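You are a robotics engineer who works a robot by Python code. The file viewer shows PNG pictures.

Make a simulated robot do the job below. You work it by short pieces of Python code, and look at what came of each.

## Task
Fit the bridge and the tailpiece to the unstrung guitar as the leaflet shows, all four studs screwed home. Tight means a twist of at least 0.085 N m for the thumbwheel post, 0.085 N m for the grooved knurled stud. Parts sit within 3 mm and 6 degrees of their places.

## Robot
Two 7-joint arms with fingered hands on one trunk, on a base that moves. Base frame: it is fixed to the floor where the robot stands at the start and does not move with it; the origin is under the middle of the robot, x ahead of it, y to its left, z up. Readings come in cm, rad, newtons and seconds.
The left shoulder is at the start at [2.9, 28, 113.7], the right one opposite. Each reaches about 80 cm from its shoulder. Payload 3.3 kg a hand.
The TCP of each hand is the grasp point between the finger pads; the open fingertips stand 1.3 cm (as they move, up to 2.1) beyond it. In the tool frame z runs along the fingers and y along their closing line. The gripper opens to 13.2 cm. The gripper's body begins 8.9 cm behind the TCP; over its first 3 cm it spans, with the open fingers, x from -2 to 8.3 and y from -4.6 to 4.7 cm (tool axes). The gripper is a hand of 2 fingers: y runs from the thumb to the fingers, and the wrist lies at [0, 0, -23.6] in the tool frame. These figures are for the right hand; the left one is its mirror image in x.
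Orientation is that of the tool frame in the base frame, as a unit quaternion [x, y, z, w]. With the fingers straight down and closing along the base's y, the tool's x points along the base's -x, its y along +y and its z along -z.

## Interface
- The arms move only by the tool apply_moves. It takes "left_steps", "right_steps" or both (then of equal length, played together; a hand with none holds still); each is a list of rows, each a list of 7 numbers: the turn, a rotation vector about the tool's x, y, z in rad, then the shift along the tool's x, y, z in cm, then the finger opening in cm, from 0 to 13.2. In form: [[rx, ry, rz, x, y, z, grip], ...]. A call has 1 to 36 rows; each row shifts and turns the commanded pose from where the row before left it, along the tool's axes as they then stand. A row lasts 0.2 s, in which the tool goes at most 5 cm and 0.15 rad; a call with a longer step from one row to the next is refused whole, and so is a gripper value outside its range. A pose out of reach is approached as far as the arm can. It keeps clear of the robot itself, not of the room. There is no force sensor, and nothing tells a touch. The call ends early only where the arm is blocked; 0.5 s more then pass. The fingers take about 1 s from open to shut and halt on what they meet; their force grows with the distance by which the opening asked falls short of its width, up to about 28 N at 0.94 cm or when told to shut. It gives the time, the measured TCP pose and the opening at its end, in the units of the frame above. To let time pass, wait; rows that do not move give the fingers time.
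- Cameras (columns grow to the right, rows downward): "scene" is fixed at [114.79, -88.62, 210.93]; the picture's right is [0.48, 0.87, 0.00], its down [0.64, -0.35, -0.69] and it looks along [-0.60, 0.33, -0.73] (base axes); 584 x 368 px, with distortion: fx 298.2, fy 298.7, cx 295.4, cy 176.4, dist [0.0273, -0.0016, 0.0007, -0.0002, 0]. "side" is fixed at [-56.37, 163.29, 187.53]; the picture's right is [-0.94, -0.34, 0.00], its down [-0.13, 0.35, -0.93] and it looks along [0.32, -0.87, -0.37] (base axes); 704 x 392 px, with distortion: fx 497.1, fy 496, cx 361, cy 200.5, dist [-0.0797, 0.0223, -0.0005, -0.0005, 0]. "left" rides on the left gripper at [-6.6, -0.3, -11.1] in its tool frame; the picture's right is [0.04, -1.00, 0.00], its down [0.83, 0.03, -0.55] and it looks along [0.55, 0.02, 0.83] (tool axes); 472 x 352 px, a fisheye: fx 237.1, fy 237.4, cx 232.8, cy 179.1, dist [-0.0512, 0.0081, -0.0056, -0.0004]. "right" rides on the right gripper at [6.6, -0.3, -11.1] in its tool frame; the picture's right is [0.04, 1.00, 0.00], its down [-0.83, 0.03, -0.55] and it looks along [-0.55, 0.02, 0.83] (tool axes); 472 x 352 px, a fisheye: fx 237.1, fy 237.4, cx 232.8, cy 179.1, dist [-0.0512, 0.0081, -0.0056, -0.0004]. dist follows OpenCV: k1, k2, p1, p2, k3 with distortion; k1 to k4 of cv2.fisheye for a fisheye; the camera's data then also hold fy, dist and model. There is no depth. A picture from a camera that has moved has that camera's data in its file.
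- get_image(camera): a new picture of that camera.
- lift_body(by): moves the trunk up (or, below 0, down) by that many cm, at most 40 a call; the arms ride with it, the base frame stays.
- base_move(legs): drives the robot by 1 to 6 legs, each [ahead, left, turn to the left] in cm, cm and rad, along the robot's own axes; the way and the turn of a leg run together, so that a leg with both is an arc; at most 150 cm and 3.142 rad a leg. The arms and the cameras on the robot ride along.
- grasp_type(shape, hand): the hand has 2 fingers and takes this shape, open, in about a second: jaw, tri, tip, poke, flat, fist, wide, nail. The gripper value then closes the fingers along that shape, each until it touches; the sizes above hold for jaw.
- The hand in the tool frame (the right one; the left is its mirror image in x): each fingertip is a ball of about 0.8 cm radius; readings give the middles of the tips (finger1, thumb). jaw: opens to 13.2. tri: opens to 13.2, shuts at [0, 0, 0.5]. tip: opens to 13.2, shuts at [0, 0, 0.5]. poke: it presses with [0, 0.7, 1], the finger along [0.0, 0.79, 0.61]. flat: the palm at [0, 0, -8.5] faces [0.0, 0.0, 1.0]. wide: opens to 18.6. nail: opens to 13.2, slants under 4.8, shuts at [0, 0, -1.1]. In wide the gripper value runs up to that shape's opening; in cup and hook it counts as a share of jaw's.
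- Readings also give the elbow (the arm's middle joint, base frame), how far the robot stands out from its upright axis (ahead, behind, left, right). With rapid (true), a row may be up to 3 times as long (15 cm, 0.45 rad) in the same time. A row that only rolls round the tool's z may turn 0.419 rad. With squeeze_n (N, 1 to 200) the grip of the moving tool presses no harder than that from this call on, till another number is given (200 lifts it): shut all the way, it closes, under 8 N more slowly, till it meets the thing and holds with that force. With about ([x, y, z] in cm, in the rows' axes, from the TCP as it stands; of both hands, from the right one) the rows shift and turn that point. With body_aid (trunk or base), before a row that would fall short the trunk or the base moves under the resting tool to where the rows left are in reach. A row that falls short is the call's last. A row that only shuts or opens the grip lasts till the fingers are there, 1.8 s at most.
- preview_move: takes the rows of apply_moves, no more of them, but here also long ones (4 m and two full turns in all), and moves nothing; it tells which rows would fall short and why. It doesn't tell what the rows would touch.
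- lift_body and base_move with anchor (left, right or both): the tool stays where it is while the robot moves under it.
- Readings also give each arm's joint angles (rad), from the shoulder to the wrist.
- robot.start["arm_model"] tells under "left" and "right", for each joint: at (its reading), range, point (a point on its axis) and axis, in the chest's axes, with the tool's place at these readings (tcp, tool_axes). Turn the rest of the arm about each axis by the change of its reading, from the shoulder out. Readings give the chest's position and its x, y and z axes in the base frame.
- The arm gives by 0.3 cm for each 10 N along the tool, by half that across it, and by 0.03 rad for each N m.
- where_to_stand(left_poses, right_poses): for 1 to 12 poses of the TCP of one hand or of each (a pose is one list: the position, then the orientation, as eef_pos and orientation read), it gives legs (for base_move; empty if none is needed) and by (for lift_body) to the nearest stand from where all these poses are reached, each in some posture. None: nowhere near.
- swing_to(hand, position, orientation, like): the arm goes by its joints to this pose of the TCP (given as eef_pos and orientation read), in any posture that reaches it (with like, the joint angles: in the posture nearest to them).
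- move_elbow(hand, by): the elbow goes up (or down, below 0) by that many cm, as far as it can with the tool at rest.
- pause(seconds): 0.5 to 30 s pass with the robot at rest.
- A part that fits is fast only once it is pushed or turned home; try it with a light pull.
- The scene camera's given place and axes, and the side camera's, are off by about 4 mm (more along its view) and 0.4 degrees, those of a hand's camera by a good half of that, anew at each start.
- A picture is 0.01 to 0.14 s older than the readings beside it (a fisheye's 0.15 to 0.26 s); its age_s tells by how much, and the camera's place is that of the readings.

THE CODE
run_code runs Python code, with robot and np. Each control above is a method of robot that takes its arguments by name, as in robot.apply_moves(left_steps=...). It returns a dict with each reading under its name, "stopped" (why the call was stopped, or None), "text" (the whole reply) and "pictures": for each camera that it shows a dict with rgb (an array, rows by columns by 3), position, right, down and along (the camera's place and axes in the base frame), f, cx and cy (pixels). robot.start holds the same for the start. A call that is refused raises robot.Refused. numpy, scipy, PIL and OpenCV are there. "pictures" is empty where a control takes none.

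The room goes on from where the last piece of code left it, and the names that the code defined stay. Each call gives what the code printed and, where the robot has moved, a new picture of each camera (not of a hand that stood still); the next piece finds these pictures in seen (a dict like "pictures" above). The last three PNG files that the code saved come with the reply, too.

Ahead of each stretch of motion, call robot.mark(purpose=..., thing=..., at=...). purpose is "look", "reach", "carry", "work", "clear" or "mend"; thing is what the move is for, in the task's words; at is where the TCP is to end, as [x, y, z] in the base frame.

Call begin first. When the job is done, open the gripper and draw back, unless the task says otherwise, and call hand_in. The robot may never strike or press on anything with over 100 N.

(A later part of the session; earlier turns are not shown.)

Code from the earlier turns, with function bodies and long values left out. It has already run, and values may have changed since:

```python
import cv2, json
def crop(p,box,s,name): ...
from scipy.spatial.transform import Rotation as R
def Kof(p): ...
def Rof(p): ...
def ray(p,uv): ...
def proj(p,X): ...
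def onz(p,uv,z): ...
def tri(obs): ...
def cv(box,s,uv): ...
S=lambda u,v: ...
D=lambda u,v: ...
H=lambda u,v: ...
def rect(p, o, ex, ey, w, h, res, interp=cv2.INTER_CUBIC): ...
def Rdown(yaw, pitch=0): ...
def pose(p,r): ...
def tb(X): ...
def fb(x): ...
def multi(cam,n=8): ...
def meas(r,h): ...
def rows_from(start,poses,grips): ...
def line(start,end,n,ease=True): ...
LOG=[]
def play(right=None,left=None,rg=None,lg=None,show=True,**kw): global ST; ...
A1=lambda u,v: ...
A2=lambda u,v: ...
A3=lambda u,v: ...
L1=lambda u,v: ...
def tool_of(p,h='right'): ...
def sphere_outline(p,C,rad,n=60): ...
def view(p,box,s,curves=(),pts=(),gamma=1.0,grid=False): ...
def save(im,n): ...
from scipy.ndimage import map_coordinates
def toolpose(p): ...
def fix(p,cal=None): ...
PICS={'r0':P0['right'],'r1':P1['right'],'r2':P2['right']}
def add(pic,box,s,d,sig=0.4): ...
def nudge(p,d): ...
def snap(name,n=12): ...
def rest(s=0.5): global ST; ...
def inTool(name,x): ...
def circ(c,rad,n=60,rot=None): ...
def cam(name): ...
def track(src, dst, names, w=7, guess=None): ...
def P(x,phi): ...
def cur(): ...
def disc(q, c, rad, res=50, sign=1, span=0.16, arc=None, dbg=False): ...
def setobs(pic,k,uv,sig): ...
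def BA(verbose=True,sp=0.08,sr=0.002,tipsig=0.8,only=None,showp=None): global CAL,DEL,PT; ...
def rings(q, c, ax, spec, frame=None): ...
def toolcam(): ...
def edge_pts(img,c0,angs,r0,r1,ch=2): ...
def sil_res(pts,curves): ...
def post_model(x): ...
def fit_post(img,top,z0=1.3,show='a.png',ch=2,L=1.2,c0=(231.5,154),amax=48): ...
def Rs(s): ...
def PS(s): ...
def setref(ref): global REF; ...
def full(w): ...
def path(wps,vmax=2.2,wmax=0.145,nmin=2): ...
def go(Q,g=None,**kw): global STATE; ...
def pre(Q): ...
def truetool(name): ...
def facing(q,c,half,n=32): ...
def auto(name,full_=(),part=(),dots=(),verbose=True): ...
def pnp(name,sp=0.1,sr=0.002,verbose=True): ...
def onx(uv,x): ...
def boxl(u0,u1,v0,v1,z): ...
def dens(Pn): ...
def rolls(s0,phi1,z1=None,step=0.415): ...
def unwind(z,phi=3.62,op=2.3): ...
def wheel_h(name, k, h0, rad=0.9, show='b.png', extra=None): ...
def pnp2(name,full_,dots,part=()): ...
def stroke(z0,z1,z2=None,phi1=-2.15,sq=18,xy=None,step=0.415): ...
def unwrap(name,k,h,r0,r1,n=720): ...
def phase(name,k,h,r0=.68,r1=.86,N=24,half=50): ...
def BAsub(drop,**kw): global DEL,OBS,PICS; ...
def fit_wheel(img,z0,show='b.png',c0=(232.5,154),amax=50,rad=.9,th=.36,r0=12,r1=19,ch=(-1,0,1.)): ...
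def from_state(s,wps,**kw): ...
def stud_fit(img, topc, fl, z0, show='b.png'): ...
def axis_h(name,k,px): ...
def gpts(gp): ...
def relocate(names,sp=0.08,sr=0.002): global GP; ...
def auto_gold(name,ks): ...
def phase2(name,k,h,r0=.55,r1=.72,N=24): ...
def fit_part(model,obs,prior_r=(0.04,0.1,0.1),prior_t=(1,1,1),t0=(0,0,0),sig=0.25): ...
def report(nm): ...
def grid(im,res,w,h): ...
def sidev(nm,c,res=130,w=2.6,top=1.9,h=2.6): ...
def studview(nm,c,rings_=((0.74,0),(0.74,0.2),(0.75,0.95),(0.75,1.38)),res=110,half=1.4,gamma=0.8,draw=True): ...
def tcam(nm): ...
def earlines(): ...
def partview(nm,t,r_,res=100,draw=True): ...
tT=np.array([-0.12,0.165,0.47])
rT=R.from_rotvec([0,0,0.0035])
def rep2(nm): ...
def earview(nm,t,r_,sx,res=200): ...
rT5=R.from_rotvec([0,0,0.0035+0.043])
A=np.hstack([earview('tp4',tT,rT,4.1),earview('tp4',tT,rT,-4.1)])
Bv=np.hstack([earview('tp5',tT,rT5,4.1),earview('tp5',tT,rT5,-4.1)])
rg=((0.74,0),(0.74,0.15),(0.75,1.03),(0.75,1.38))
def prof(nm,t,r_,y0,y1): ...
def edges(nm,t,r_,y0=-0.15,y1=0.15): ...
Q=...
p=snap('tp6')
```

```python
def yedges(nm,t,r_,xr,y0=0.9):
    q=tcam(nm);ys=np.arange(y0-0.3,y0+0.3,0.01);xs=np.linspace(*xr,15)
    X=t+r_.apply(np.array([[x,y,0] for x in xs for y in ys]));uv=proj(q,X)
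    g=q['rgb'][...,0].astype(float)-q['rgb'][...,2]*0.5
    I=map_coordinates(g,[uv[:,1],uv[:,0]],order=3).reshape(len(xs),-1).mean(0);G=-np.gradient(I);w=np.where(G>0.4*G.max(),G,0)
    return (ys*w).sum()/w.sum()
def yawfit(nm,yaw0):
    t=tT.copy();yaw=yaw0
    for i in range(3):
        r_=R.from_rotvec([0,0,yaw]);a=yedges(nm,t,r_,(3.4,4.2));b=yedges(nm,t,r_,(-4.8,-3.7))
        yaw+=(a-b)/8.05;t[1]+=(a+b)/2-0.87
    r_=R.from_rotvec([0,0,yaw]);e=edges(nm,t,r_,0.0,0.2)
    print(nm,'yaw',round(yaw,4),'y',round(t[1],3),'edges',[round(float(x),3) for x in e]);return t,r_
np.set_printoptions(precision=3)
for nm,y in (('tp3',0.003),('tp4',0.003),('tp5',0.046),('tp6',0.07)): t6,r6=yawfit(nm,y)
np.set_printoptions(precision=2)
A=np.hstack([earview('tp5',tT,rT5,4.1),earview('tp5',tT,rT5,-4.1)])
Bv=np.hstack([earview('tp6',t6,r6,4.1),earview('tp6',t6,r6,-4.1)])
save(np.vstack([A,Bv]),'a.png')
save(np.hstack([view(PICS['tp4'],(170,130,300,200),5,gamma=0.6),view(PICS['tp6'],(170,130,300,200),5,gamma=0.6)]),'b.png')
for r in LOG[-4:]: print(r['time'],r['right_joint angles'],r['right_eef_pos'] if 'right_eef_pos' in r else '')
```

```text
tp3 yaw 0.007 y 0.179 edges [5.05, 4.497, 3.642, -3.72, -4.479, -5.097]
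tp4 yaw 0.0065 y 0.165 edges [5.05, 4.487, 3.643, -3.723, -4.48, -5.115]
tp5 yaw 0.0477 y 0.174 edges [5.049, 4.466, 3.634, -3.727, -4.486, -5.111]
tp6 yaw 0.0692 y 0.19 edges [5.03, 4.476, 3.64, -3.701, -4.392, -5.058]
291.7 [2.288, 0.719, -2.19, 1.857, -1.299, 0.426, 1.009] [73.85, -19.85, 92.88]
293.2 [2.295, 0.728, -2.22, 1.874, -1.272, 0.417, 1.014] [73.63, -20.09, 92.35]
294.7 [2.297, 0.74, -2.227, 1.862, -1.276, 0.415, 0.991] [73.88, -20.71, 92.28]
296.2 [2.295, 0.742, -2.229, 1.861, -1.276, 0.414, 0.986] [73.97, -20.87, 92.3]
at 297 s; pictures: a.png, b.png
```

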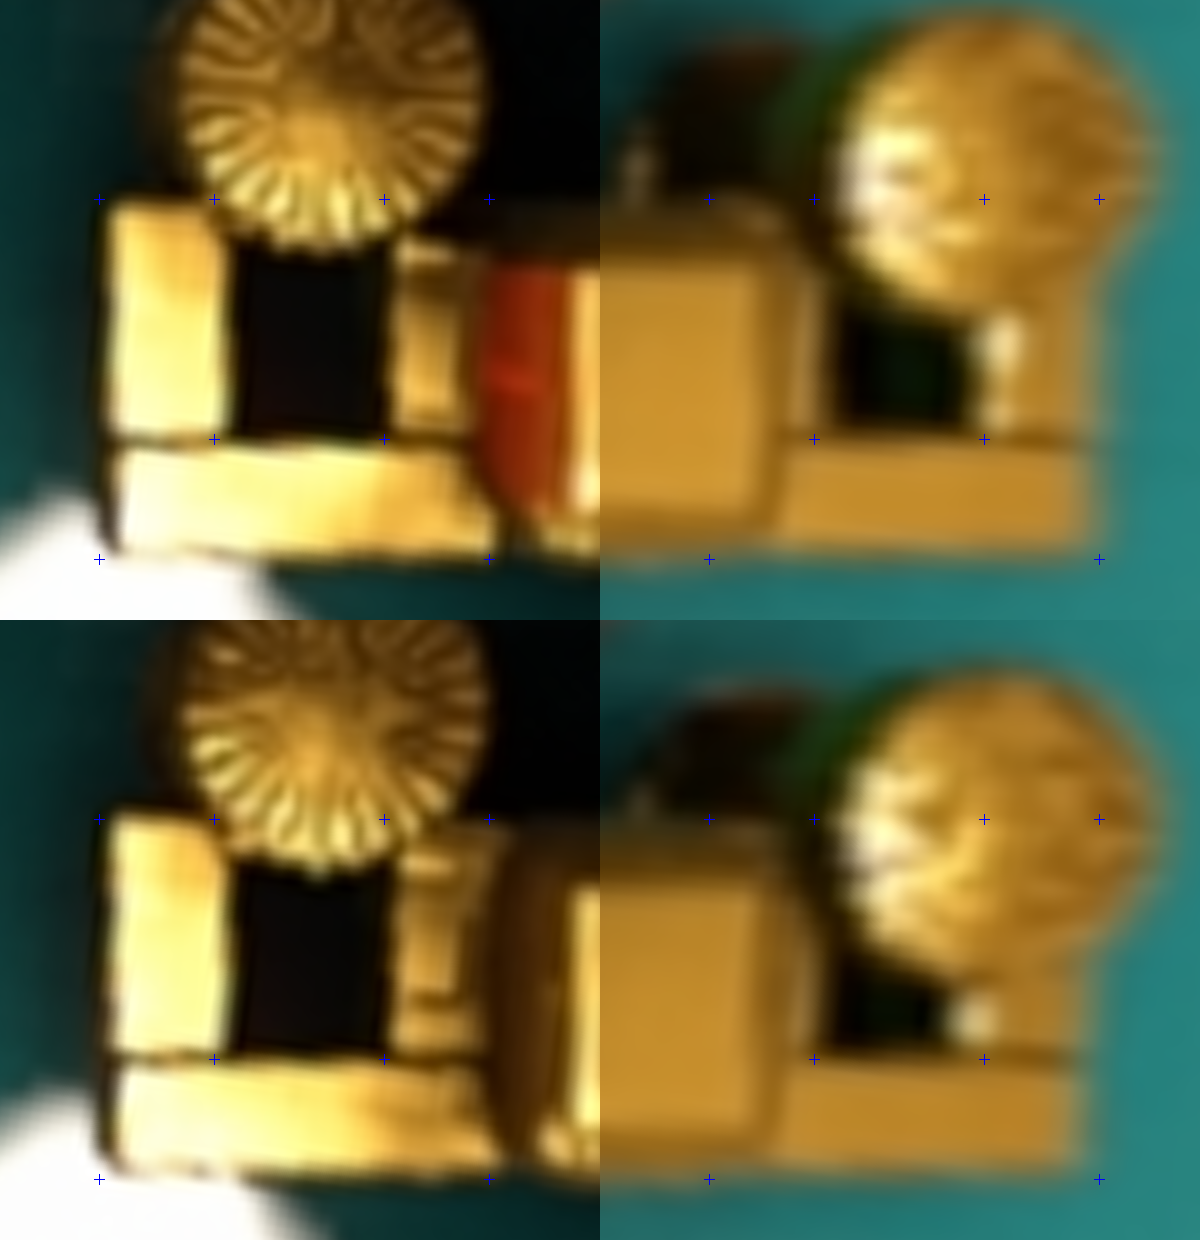

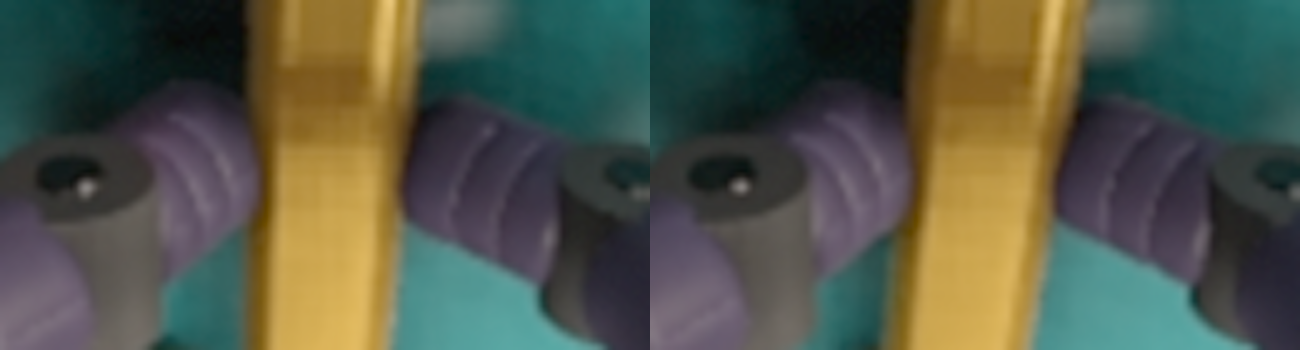

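```python
for r in LOG:
    p,q=meas(r,'right');b=tb(p)
    tips=[tb(p+q.apply(t)) for t in r['right_fingertips']]
    if b[1]<-30 and min(t[2] for t in tips)<92.15: print(r['time'],b,'tips z',[round(float(t[2]),2) for t in tips],'open',r['right_opening'])
for nm in PICS:
    if nm in DEL:
        t,r_=truetool(nm);b=tb(t)
        if b[1]<-30 and b[2]<92.8: print(nm,b)
```

```text
40.5 [ 71.38 -43.19  92.32] tips z [91.88, 91.84] open 2.29
45.4 [ 71.53 -43.27  92.19] tips z [91.71, 91.81] open 1.29
49.6 [ 71.45 -43.24  92.21] tips z [91.63, 91.69] open 2.23
54.2 [ 71.68 -43.04  92.44] tips z [92.06, 92.23] open 1.36
58.3 [ 71.52 -43.23  92.24] tips z [91.75, 91.79] open 2.48
66.9 [ 71.55 -43.22  92.23] tips z [91.71, 91.88] open 2.33
75.1 [ 71.6  -43.22  92.35] tips z [91.85, 91.87] open 2.3
76.7 [ 71.52 -43.23  92.14] tips z [91.62, 91.76] open 1.46
78.1 [ 71.65 -43.36  92.2 ] tips z [91.68, 91.76] open 1.44
79.6 [ 71.56 -43.15  92.18] tips z [91.65, 91.75] open 1.45
102.4 [ 64.12 -43.18  92.39] tips z [91.92, 91.9] open 2.2
106.7 [ 64.17 -43.27  92.21] tips z [91.71, 91.7] open 1.28
110.8 [ 64.19 -43.21  92.26] tips z [91.76, 91.76] open 2.25
114.4 [ 64.29 -43.15  92.12] tips z [91.76, 91.67] open 1.57
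118.4 [ 64.18 -43.2   92.19] tips z [91.63, 91.69] open 2.13
122.3 [ 64.19 -43.26  92.11] tips z [91.59, 91.71] open 1.51
126.2 [ 64.27 -43.24  92.25] tips z [91.82, 91.98] open 2.4
130.4 [ 64.18 -43.32  92.18] tips z [91.74, 91.8] open 1.7
131.9 [ 64.23 -43.22  92.1 ] tips z [91.66, 91.72] open 1.69
159.5 [ 72.   -38.87  92.67] tips z [92.2, 92.13] open 2.35
164.5 [ 71.93 -38.72  92.69] tips z [92.2, 92.11] open 1.12
172.8 [ 72.03 -38.68  92.54] tips z [92.04, 92.05] open 1.07
176.9 [ 71.87 -38.75  92.58] tips z [92.08, 92.16] open 2.17
180.9 [ 71.93 -38.75  92.47] tips z [92.02, 92.01] open 0.96
185.2 [ 71.94 -38.76  92.5 ] tips z [92.01, 92.02] open 2.35
189.4 [ 72.19 -39.14  92.16] tips z [92.06, 91.96] open 0.58
191.5 [ 71.07 -38.55  92.33] tips z [91.74, 91.88] open 2.38
193.5 [ 71.06 -38.58  92.29] tips z [91.85, 91.86] open 1.02
195.1 [ 71.08 -38.55  92.32] tips z [91.88, 91.89] open 1.02
217.1 [ 62.93 -38.89  92.25] tips z [91.96, 91.99] open 1.78
221.2 [ 62.81 -38.85  92.53] tips z [92.1, 92.24] open 2.06
226.9 [ 62.82 -38.82  92.45] tips z [91.86, 92.04] open 1.07
231.0 [ 62.89 -38.83  92.53] tips z [91.98, 92.04] open 2.86
235.9 [ 62.9  -38.83  92.52] tips z [92.0, 92.13] open 1.18
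240.0 [ 62.91 -38.79  92.52] tips z [91.97, 92.15] open 2.76
244.3 [ 62.85 -38.88  92.29] tips z [91.74, 91.91] open 1.1
248.4 [ 62.86 -38.85  92.24] tips z [91.72, 91.61] open 2.73
252.7 [ 62.76 -38.99  92.45] tips z [91.94, 91.92] open 1.1
254.5 [ 62.8  -39.01  92.43] tips z [91.92, 92.02] open 1.13
256.0 [ 62.8  -39.01  92.47] tips z [91.97, 92.05] open 1.12
276.2 [ 67.08 -43.17  92.18] tips z [91.88, 91.83] open 1.55
277.4 [ 67.09 -43.15  92.17] tips z [91.87, 91.82] open 1.54
293.2 [ 66.74 -37.02  92.35] tips z [91.87, 91.94] open 1.47
294.7 [ 66.84 -37.68  92.28] tips z [91.8, 91.87] open 1.47
296.2 [ 66.89 -37.85  92.3 ] tips z [91.82, 91.89] open 1.42
u1 [ 71.55 -43.17  92.45]
u2 [ 71.6  -43.2   92.32]
u3 [ 71.56 -43.29  92.29]
u4 [ 71.58 -43.21  92.35]
u5 [ 71.62 -43.21  92.35]
k1 [ 71.6  -43.19  92.27]
k2 [ 71.67 -43.16  92.25]
k3 [ 71.5  -43.19  92.24]
v1 [ 64.24 -43.14  92.36]
v2 [ 64.26 -43.13  92.24]
v3 [ 64.18 -43.22  92.15]
v4 [ 64.2  -43.17  92.15]
w1 [ 72.   -38.87  92.72]
w2 [ 71.97 -38.71  92.54]
w3 [ 72.33 -38.99  92.39]
w4 [ 71.15 -38.48  92.42]
w5 [ 71.14 -38.45  92.37]
w6 [ 71.16 -38.43  92.4 ]
i6 [ 63.04 -38.85  92.67]
x1 [ 63.01 -38.75  92.67]
x2 [ 63.04 -38.71  92.62]
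x3 [ 63.03 -38.76  92.39]
x4 [ 62.93 -38.79  92.42]
x5 [ 62.96 -38.78  92.4 ]
x6 [ 62.99 -38.81  92.41]
b6 [ 67.13 -43.04  92.34]
b7 [ 67.13 -43.03  92.23]
tp4 [ 66.8  -37.    92.35]
tp5 [ 66.92 -37.58  92.3 ]
tp6 [ 66.94 -37.7   92.31]
at 297 s; pictures: none, as the robot has not moved
```

```python
robot.mark(purpose='mend',thing='tailpiece',at=fb([66.9,-37.6,92.15]).tolist())
Q=[(67.0,-37.68,91.84,0.038,0,0),(66.99,-37.55,91.8,0.038,0,0),(66.99,-37.55,91.77,0.038,0,0)]
go(Q,g=0);rest();p=snap('tp7')
auto('tp7',dots=['d1','d2','d3','d4','d5','d6'],verbose=False);auto_gold('tp7',['hn','hf']);rep2('tp7')
t7,r7=yawfit('tp7',0.05)
save(view(p,(140,50,320,250),5),'a.png')
save(np.vstack([partview('tp6',tT,rT),partview('tp7',tT,rT)]),'b.png')
```

```text
right t 297.6 cmd [ 66.88 -37.72  92.24] meas [ 66.79 -37.57  92.16] drot [-2. -4. -9.] open 1.37 tips [[0.06, 1.55, 0.48], [0.03, -1.28, 0.41]] j [2.295, 0.745, -2.224, 1.869, -1.276, 0.407, 1.002]
rest t 298.1 meas [ 66.79 -37.57  92.16] -cmd [-0.08  0.15 -0.08] open 1.37 tips [[0.06, 1.55, 0.48], [0.03, -1.28, 0.41]] j7 1.002
tp7 tool [ 66.92 -37.59  92.22] -cmd [ 0.05  0.13 -0.02] drot [ -0.3  -5.1 -11.7]
hn [0.01 0.   0.  ] 0.734 0.033
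hf [-0.07  0.03  0.  ] 0.772 0.04
tp7 8 pts cost 3.9 ref true [ 67.03 -37.42  91.81] true-cmd [0.04 0.13 0.04] drot [ -0.2  -5.5 -11.5]
sn groove in part frame [ 4.09 -1.25  0.26] | slot centre [ 62.93 -37.52  91.49] groove - slot [ 0.04 -1.25  0.04]
sf groove in part frame [-4.08 -1.21  0.3 ] | slot centre [ 71.13 -37.33  91.53] groove - slot [ 0.01 -1.21 -0.  ]
tp7 yaw 0.045 y 0.172 edges [5.03, 4.461, 3.621, -3.694, -4.392, -5.045]
at 298 s; pictures: scene, left, side, a.png, b.png
```

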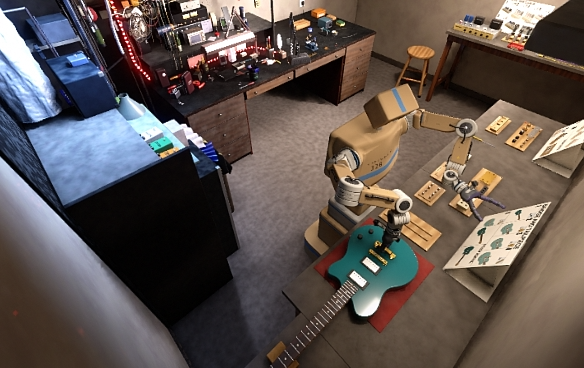

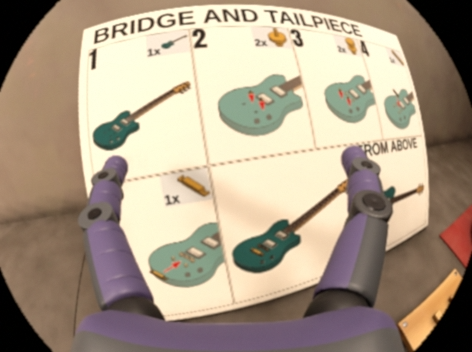

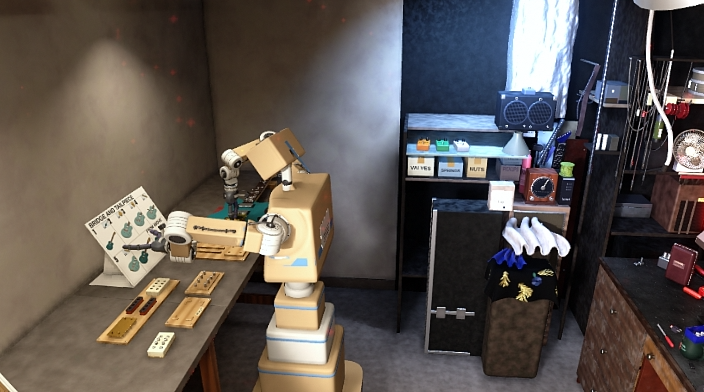

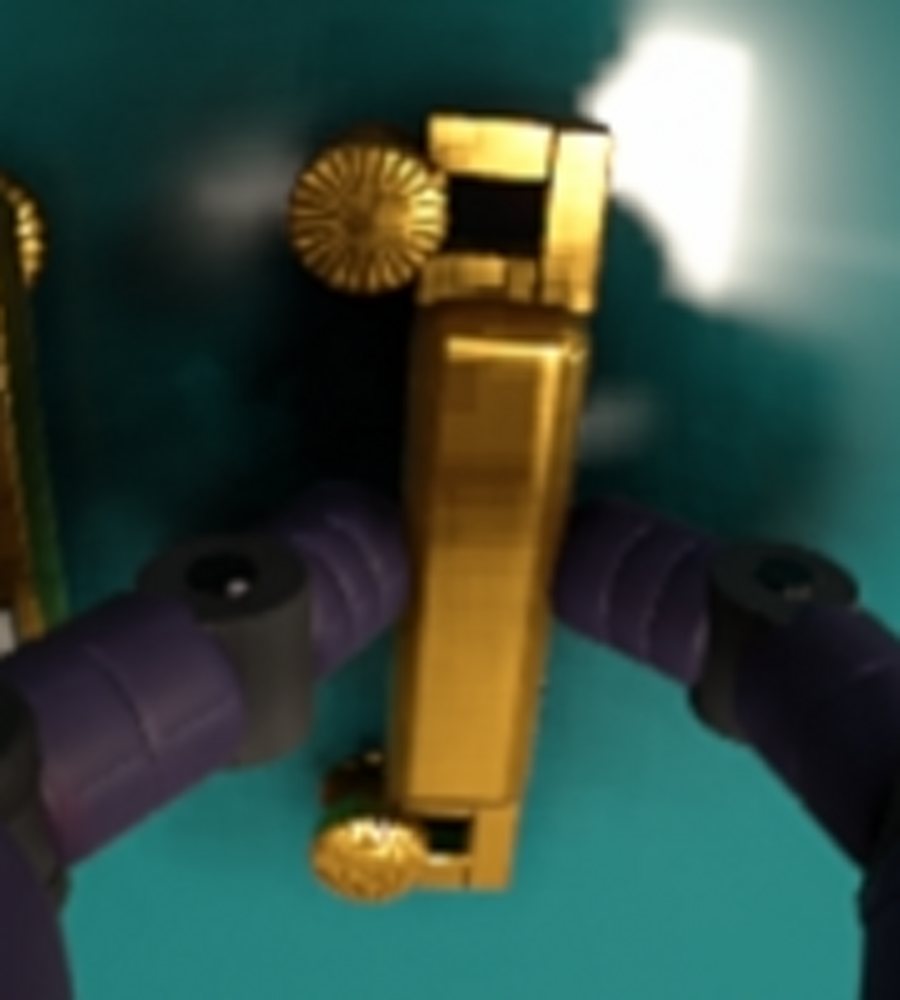

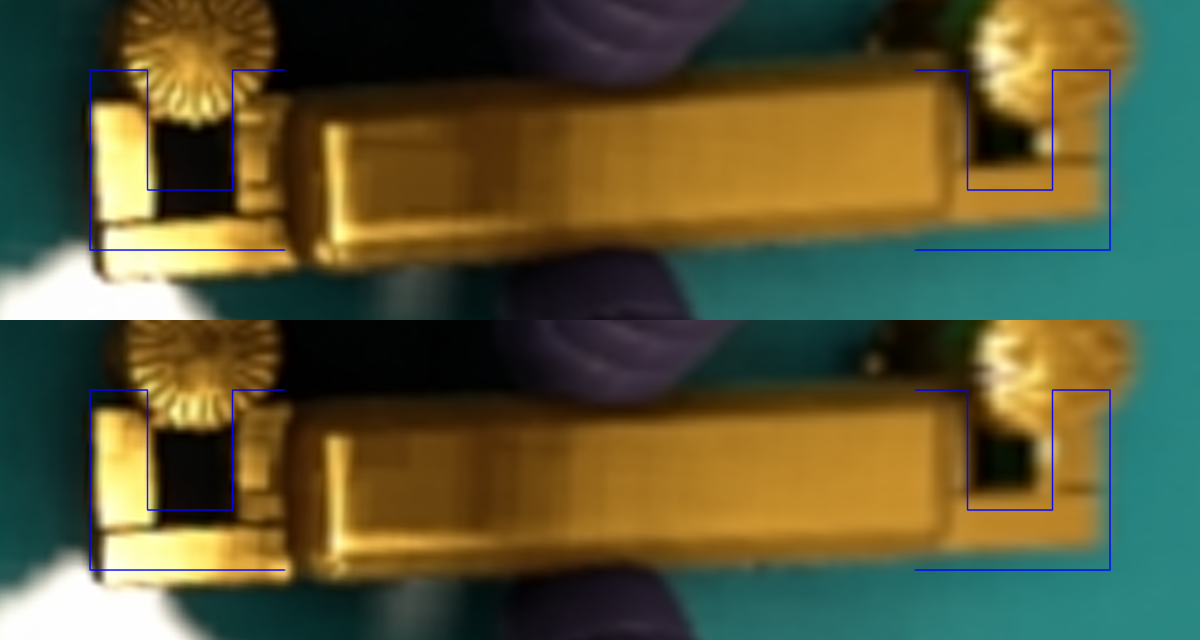

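```python
def ballview(nm,c,res=200,half=1.3,gamma=0.55):
    q=tcam(nm);cp=np.array(q['position']);c=np.array(c,float);d=c-cp;dn=d/np.linalg.norm(d)
    rx=np.array([0,1.,0]);rx-=dn*(rx@dn);rx/=np.linalg.norm(rx);dy=np.cross(dn,rx)
    if dy[0]>0: dy=-dy
    im=rect(q,c-half*rx-half*dy,rx,dy,2*half,2*half,res);im=((im/255.)**gamma*255).astype(np.uint8).copy()
    cv2.circle(im,(int(half*res),int(half*res)),int(0.8*res),(255,255,0),1,cv2.LINE_AA)
    cv2.putText(im,nm,(5,20),0,0.6,(255,255,255),1)
    return im
rows=[]
rows.append(np.hstack([ballview('tp1',(0,-2.57,0.55),res=120),ballview('tp2',(0,-1.45,0.5),res=120),ballview('tp4',(0,-1.45,0.5),res=120),ballview('tp7',(0,-1.45,0.5),res=120)]))
rows.append(np.hstack([ballview('tp1',(0,2.6,0.55),res=120),ballview('tp2',(0,1.75,0.5),res=120),ballview('tp4',(0,1.75,0.5),res=120),ballview('tp7',(0,1.75,0.5),res=120)]))
save(np.vstack(rows),'a.png')
def dif(a,b,box,s,k=4):
    A=PICS[a]['rgb'].astype(float);Bq=PICS[b]['rgb'].astype(float)
    return view({'rgb':np.clip(128+k*(Bq-A),0,255)},box,s)
save(np.vstack([dif('tp4','tp5',(110,130,360,240),4),dif('tp5','tp7',(110,130,360,240),4),dif('b5','b7',(110,130,360,240),4)]),'b.png')
```

```text
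at 298 s; pictures: a.png, b.png
```

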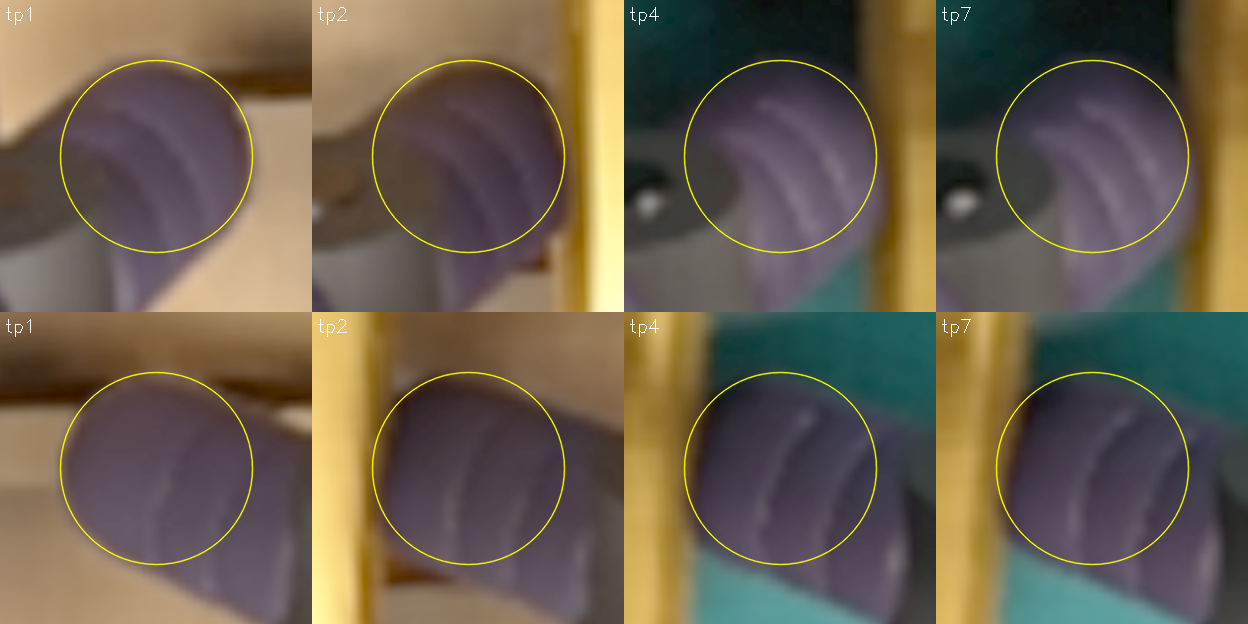

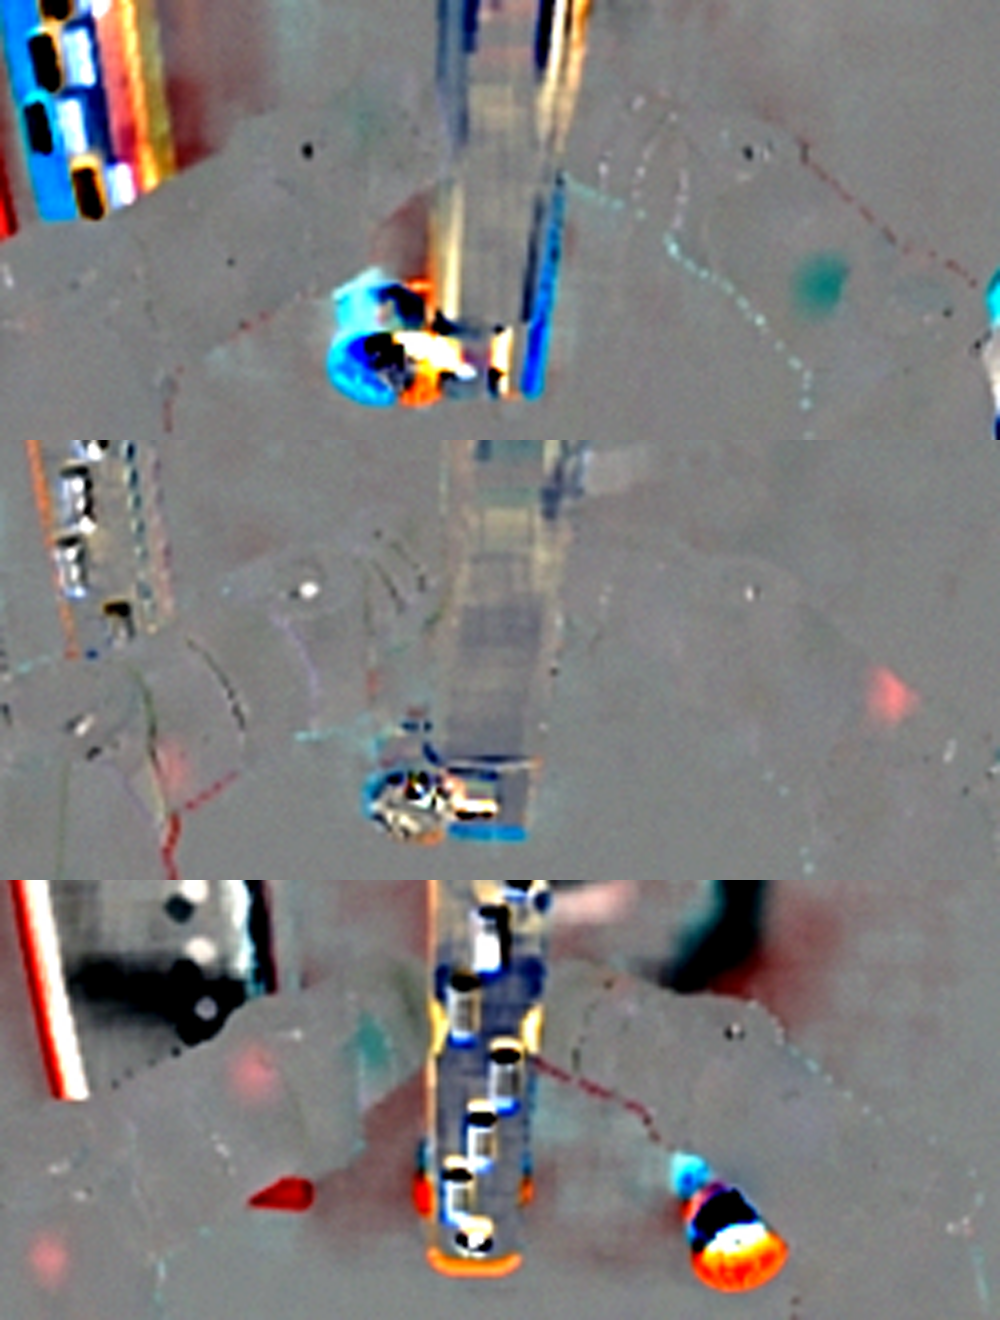

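```python
Q=[(66.985,-37.38,91.82,0.04,0,0),(66.98,-37.2,91.87,0.04,0,0)]
go(Q,g=0);rest();p=snap('tp8')
auto('tp8',dots=['d1','d2','d3','d4','d5','d6'],verbose=False);auto_gold('tp8',['hn','hf']);rep2('tp8')
t8,r8=yawfit('tp8',0.01)
save(view(p,(140,50,320,250),5),'a.png')
save(np.vstack([partview('tp4',tT,rT),partview('tp8',tT,rT)]),'b.png')
```

```text
right t 298.9 cmd [ 66.87 -37.37  92.34] meas [ 66.67 -37.28  92.31] drot [-4. -4. -9.] open 1.38 tips [[-0.02, 1.42, 0.38], [-0.03, -1.43, 0.41]] j [2.293, 0.737, -2.217, 1.874, -1.276, 0.407, 1.014]
rest t 299.4 meas [ 66.67 -37.28  92.31] -cmd [-0.2   0.09 -0.03] open 1.38 tips [[-0.02, 1.42, 0.38], [-0.03, -1.43, 0.41]] j7 1.012
tp8 tool [ 66.75 -37.33  92.17] -cmd [-0.12  0.04 -0.17] drot [ -0.7  -3.3 -11.4]
hn [-0.17 -0.06  0.  ] 0.743 0.018
hf [-0.29 -0.06  0.  ] 0.742 0.036
tp8 8 pts cost 3.9 ref true [ 66.99 -37.09  91.85] true-cmd [ 0.01  0.11 -0.02] drot [ -0.8  -3.8 -11.6]
sn groove in part frame [ 4.06 -1.58  0.31] | slot centre [ 62.9  -37.19  91.53] groove - slot [ 0.07 -1.58 -0.01]
sf groove in part frame [-4.11 -1.55  0.34] | slot centre [ 71.09 -36.99  91.57] groove - slot [ 0.05 -1.55 -0.03]
tp8 yaw 0.0153 y 0.046 edges [5.051, 4.492, 3.643, -3.703, -4.478, -5.078]
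at 299 s; pictures: scene, right, left, side, a.png, b.png
```

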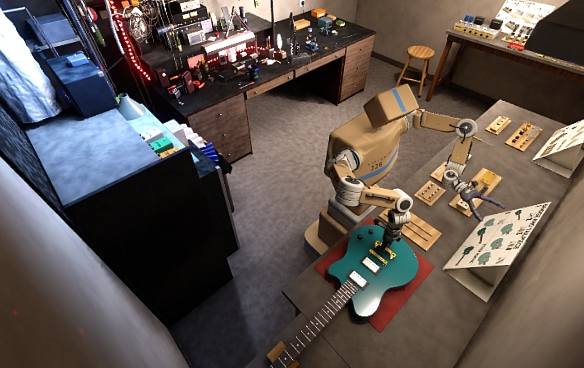

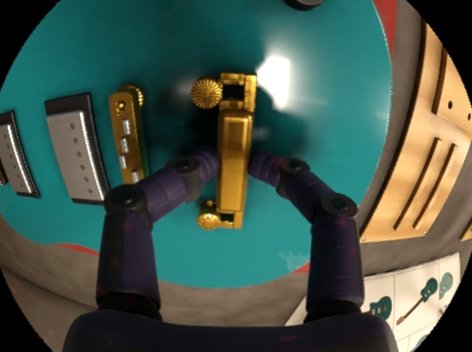

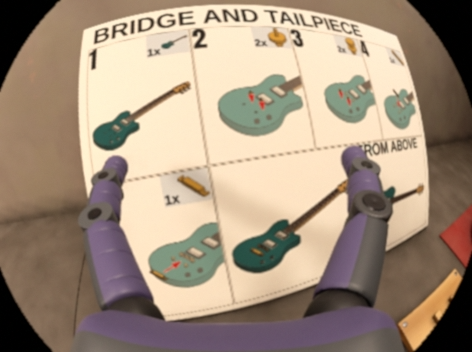

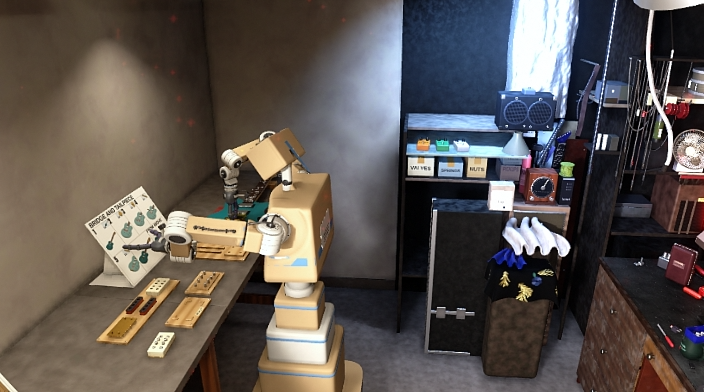

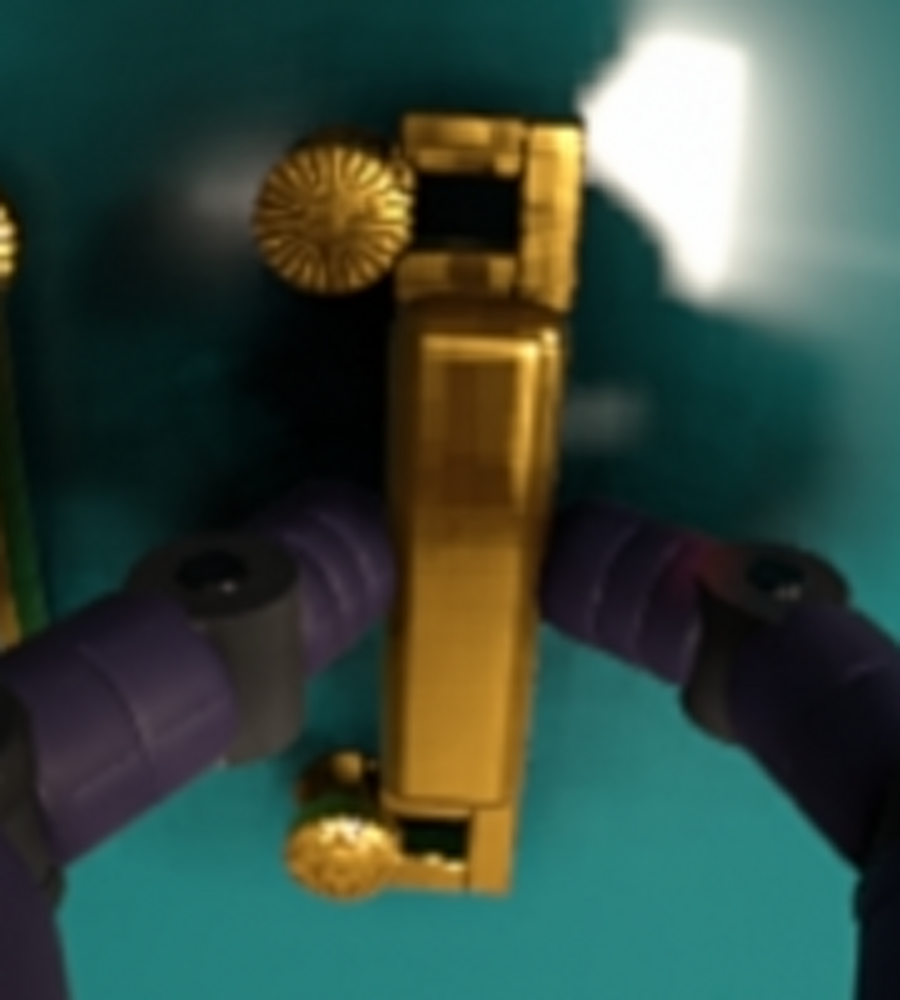

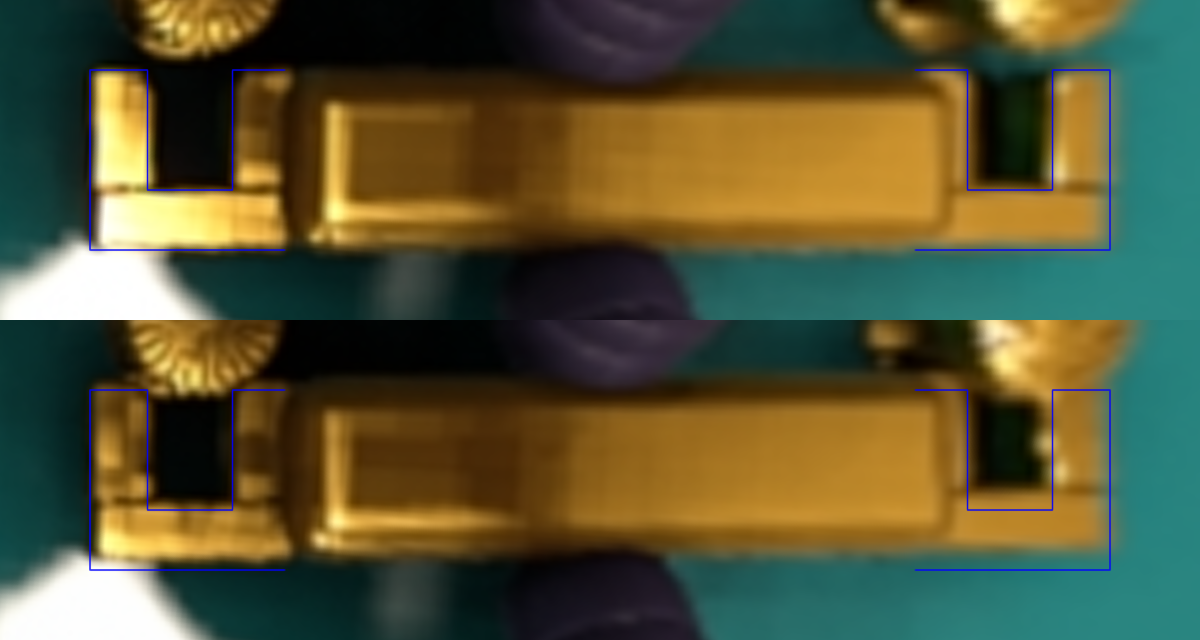

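```python
def topview(nm,res=130):
    q=tcam(nm)
    im=rect(q,np.array([3.2,-1.0,-0.18]),np.array([-1.,0,0]),np.array([0,1.,0]),4.6,2.4,res).astype(float)
    g=im[...,0]*0.6+im[...,1]*0.4
    g=np.clip((g-50)/(190-50),0,1)*255
    o=cv2.applyColorMap(g.astype(np.uint8),cv2.COLORMAP_TURBO)[...,::-1].copy()
    cv2.putText(o,nm,(5,20),0,0.6,(255,255,255),1)
    return o
save(np.vstack([np.hstack([topview(a),topview(b)]) for a,b in (('tp3','tp4'),('tp5','tp6'),('tp7','tp8'))]),'a.png')
```

```text
at 299 s; pictures: a.png
```

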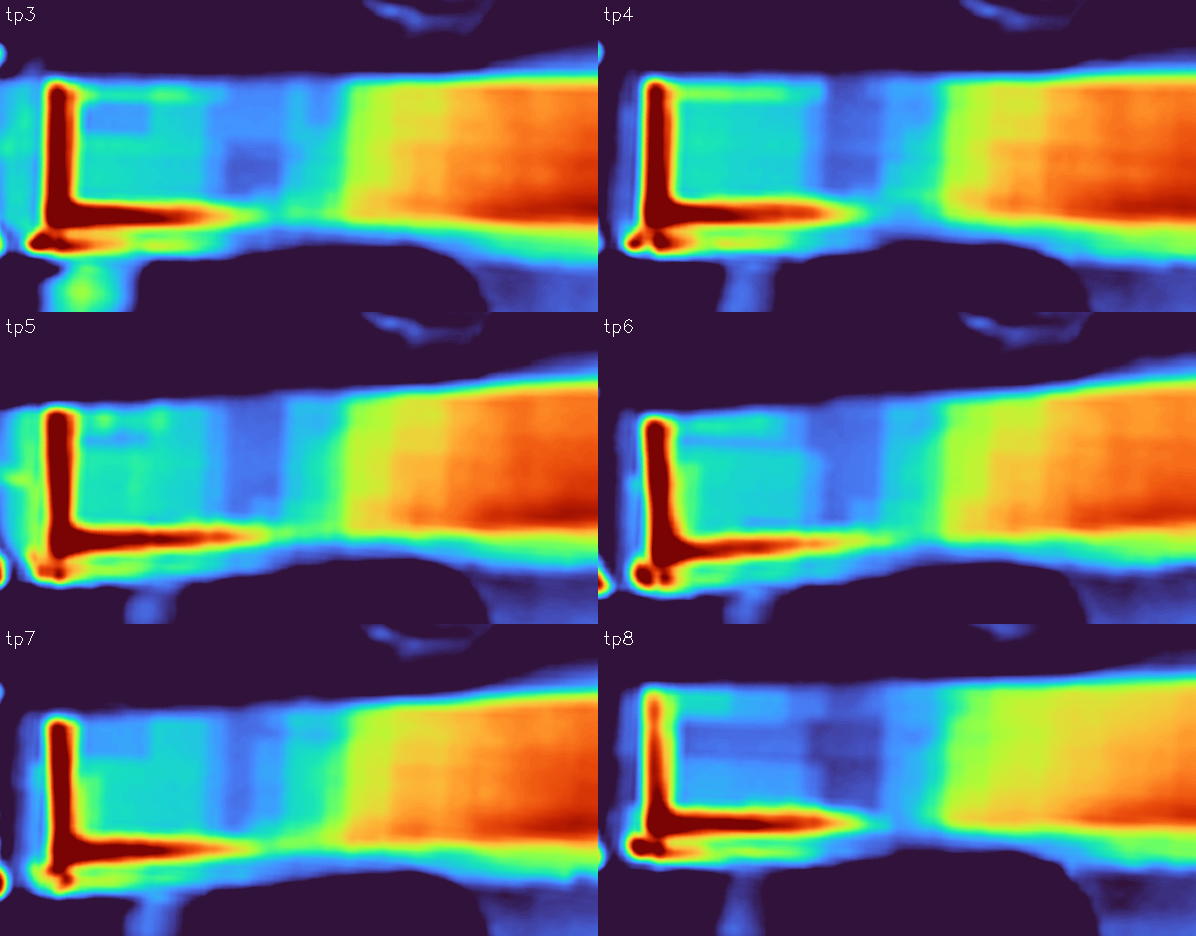

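```python
Q=[(66.98,-37.2,92.02,0.04,0,0),(66.98,-37.2,92.15,0.04,0,0)]
go(Q,g=0);rest();p=snap('tp9')
auto('tp9',dots=['d1','d2','d3','d4','d5','d6'],verbose=False);auto_gold('tp9',['hn','hf']);rep2('tp9')
t9,r9=yawfit('tp9',0.01)
save(view(p,(140,50,320,250),5),'a.png')
save(np.vstack([partview('tp8',tT,rT),partview('tp9',tT,rT)]),'b.png')
```

```text
right t 300.1 cmd [ 66.87 -37.37  92.62] meas [ 66.78 -37.37  92.41] drot [-0. -4. -9.] open 1.38 tips [[0.0, 1.5, 0.44], [-0.03, -1.43, 0.41]] j [2.297, 0.74, -2.213, 1.878, -1.278, 0.412, 1.014]
rest t 300.6 meas [ 66.79 -37.37  92.42] -cmd [-0.07  0.   -0.2 ] open 1.38 tips [[0.0, 1.5, 0.44], [-0.03, -1.43, 0.41]] j7 1.012
tp9 tool [ 66.81 -37.18  92.37] -cmd [-0.05  0.19 -0.25] drot [  3.   -5.6 -12.5]
hn [-0.04  0.02  0.  ] 0.741 0.011
hf [-0.12  0.03  0.  ] 0.768 0.048
tp9 7 pts cost 4.1 ref true [ 66.95 -37.    91.98] true-cmd [-0.03  0.2  -0.17] drot [  2.8  -5.4 -11.6]
sn groove in part frame [ 4.03 -1.66  0.43] | slot centre [ 62.85 -37.11  91.66] groove - slot [ 0.12 -1.66 -0.13]
sf groove in part frame [-4.15 -1.64  0.47] | slot centre [ 71.05 -36.9   91.71] groove - slot [ 0.09 -1.64 -0.18]
tp9 yaw 0.016 y 0.064 edges [5.05, 4.496, 3.644, -3.699, -4.476, -5.081]
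at 301 s; pictures: scene, side, a.png, b.png
```

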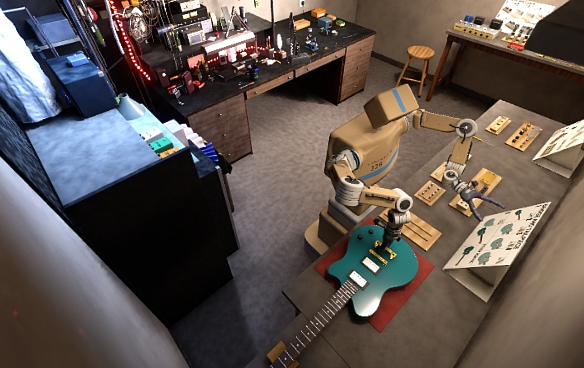

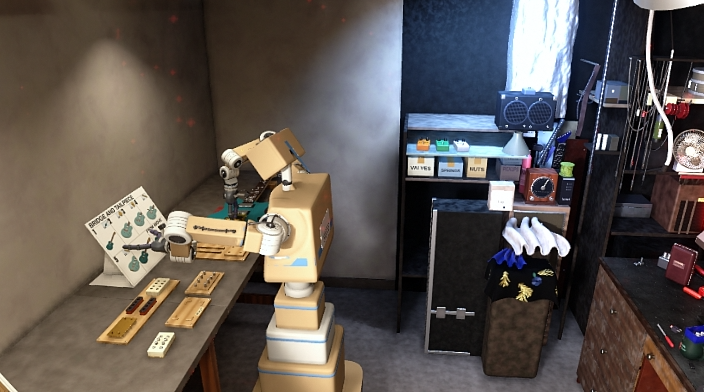

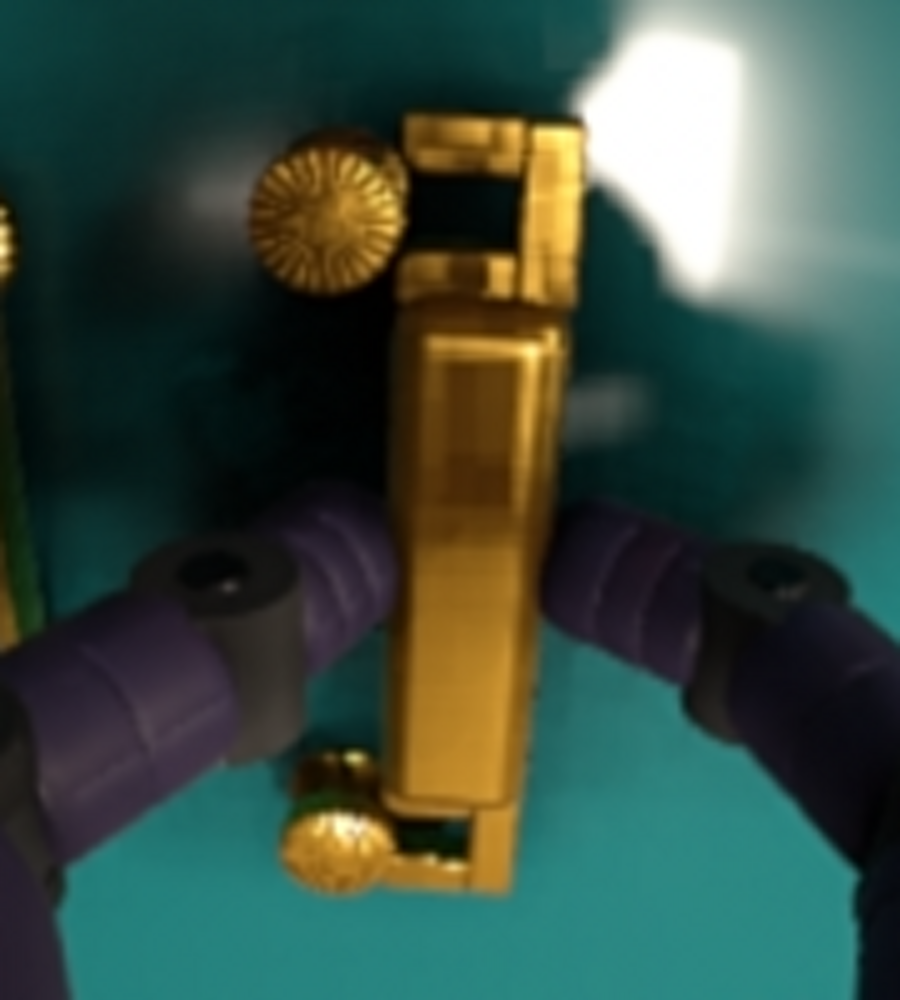

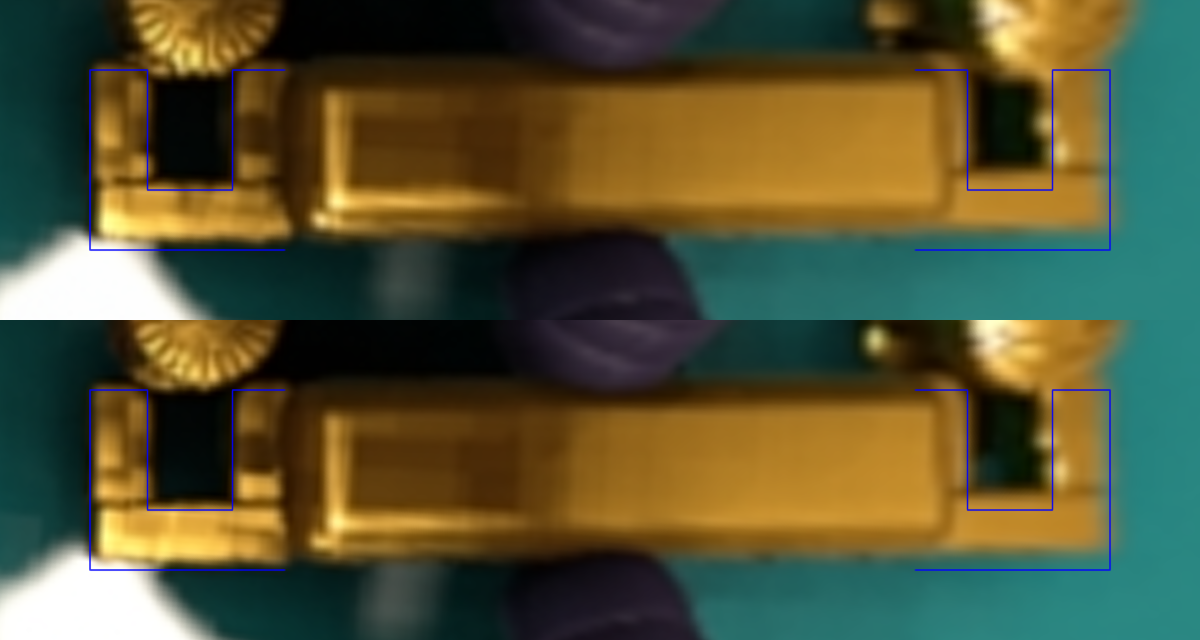

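```python
robot.mark(purpose='work',thing='tailpiece',at=fb([66.9,-38.85,92.4]).tolist())
Q=[(67.0,-37.32,92.13,0.05,0,0),(67.02,-37.47,92.13,0.056,0,0),(67.03,-37.62,92.13,0.058,0,0)]
go(Q,g=0);rest();p=snap('tp10')
auto('tp10',dots=['d1','d2','d3','d4','d5','d6'],verbose=False);auto_gold('tp10',['hn','hf']);rep2('tp10')
t9,r9=yawfit('tp10',0.01)
save(view(p,(140,50,320,250),5),'a.png')
save(np.vstack([partview('tp9',tT,rT),partview('tp10',tT,rT)]),'b.png')
```

```text
right t 301.5 cmd [ 66.92 -37.79  92.6 ] meas [ 66.88 -37.6   92.35] drot [  6.  -3. -15.] open 1.38 tips [[0.0, 1.5, 0.44], [-0.03, -1.43, 0.41]] j [2.297, 0.749, -2.22, 1.866, -1.278, 0.414, 0.981]
rest t 302.0 meas [ 66.88 -37.6   92.35] -cmd [-0.04  0.2  -0.25] open 1.38 tips [[0.0, 1.5, 0.44], [-0.03, -1.43, 0.41]] j7 0.983
tp10 tool [ 66.88 -37.47  92.3 ] -cmd [-0.04  0.33 -0.3 ] drot [  3.9  -2.2 -18.7]
hn [-0.05  0.09  0.  ] 0.731 0.023
hf [-0.18  0.11  0.  ] 0.779 0.036
tp10 8 pts cost 4.7 ref true [ 67.05 -37.37  91.92] true-cmd [ 0.02  0.25 -0.21] drot [  4.1  -2.9 -17.8]
sn groove in part frame [ 4.13 -1.25  0.38] | slot centre [ 62.95 -37.52  91.61] groove - slot [ 0.02 -1.24 -0.08]
sf groove in part frame [-4.05 -1.32  0.4 ] | slot centre [ 71.15 -37.22  91.64] groove - slot [-0.   -1.32 -0.1 ]
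tp10 yaw 0.0607 y 0.124 edges [5.029, 4.471, 3.625, -3.692, -4.393, -5.049]
at 302 s; pictures: scene, right, left, side, a.png, b.png
```

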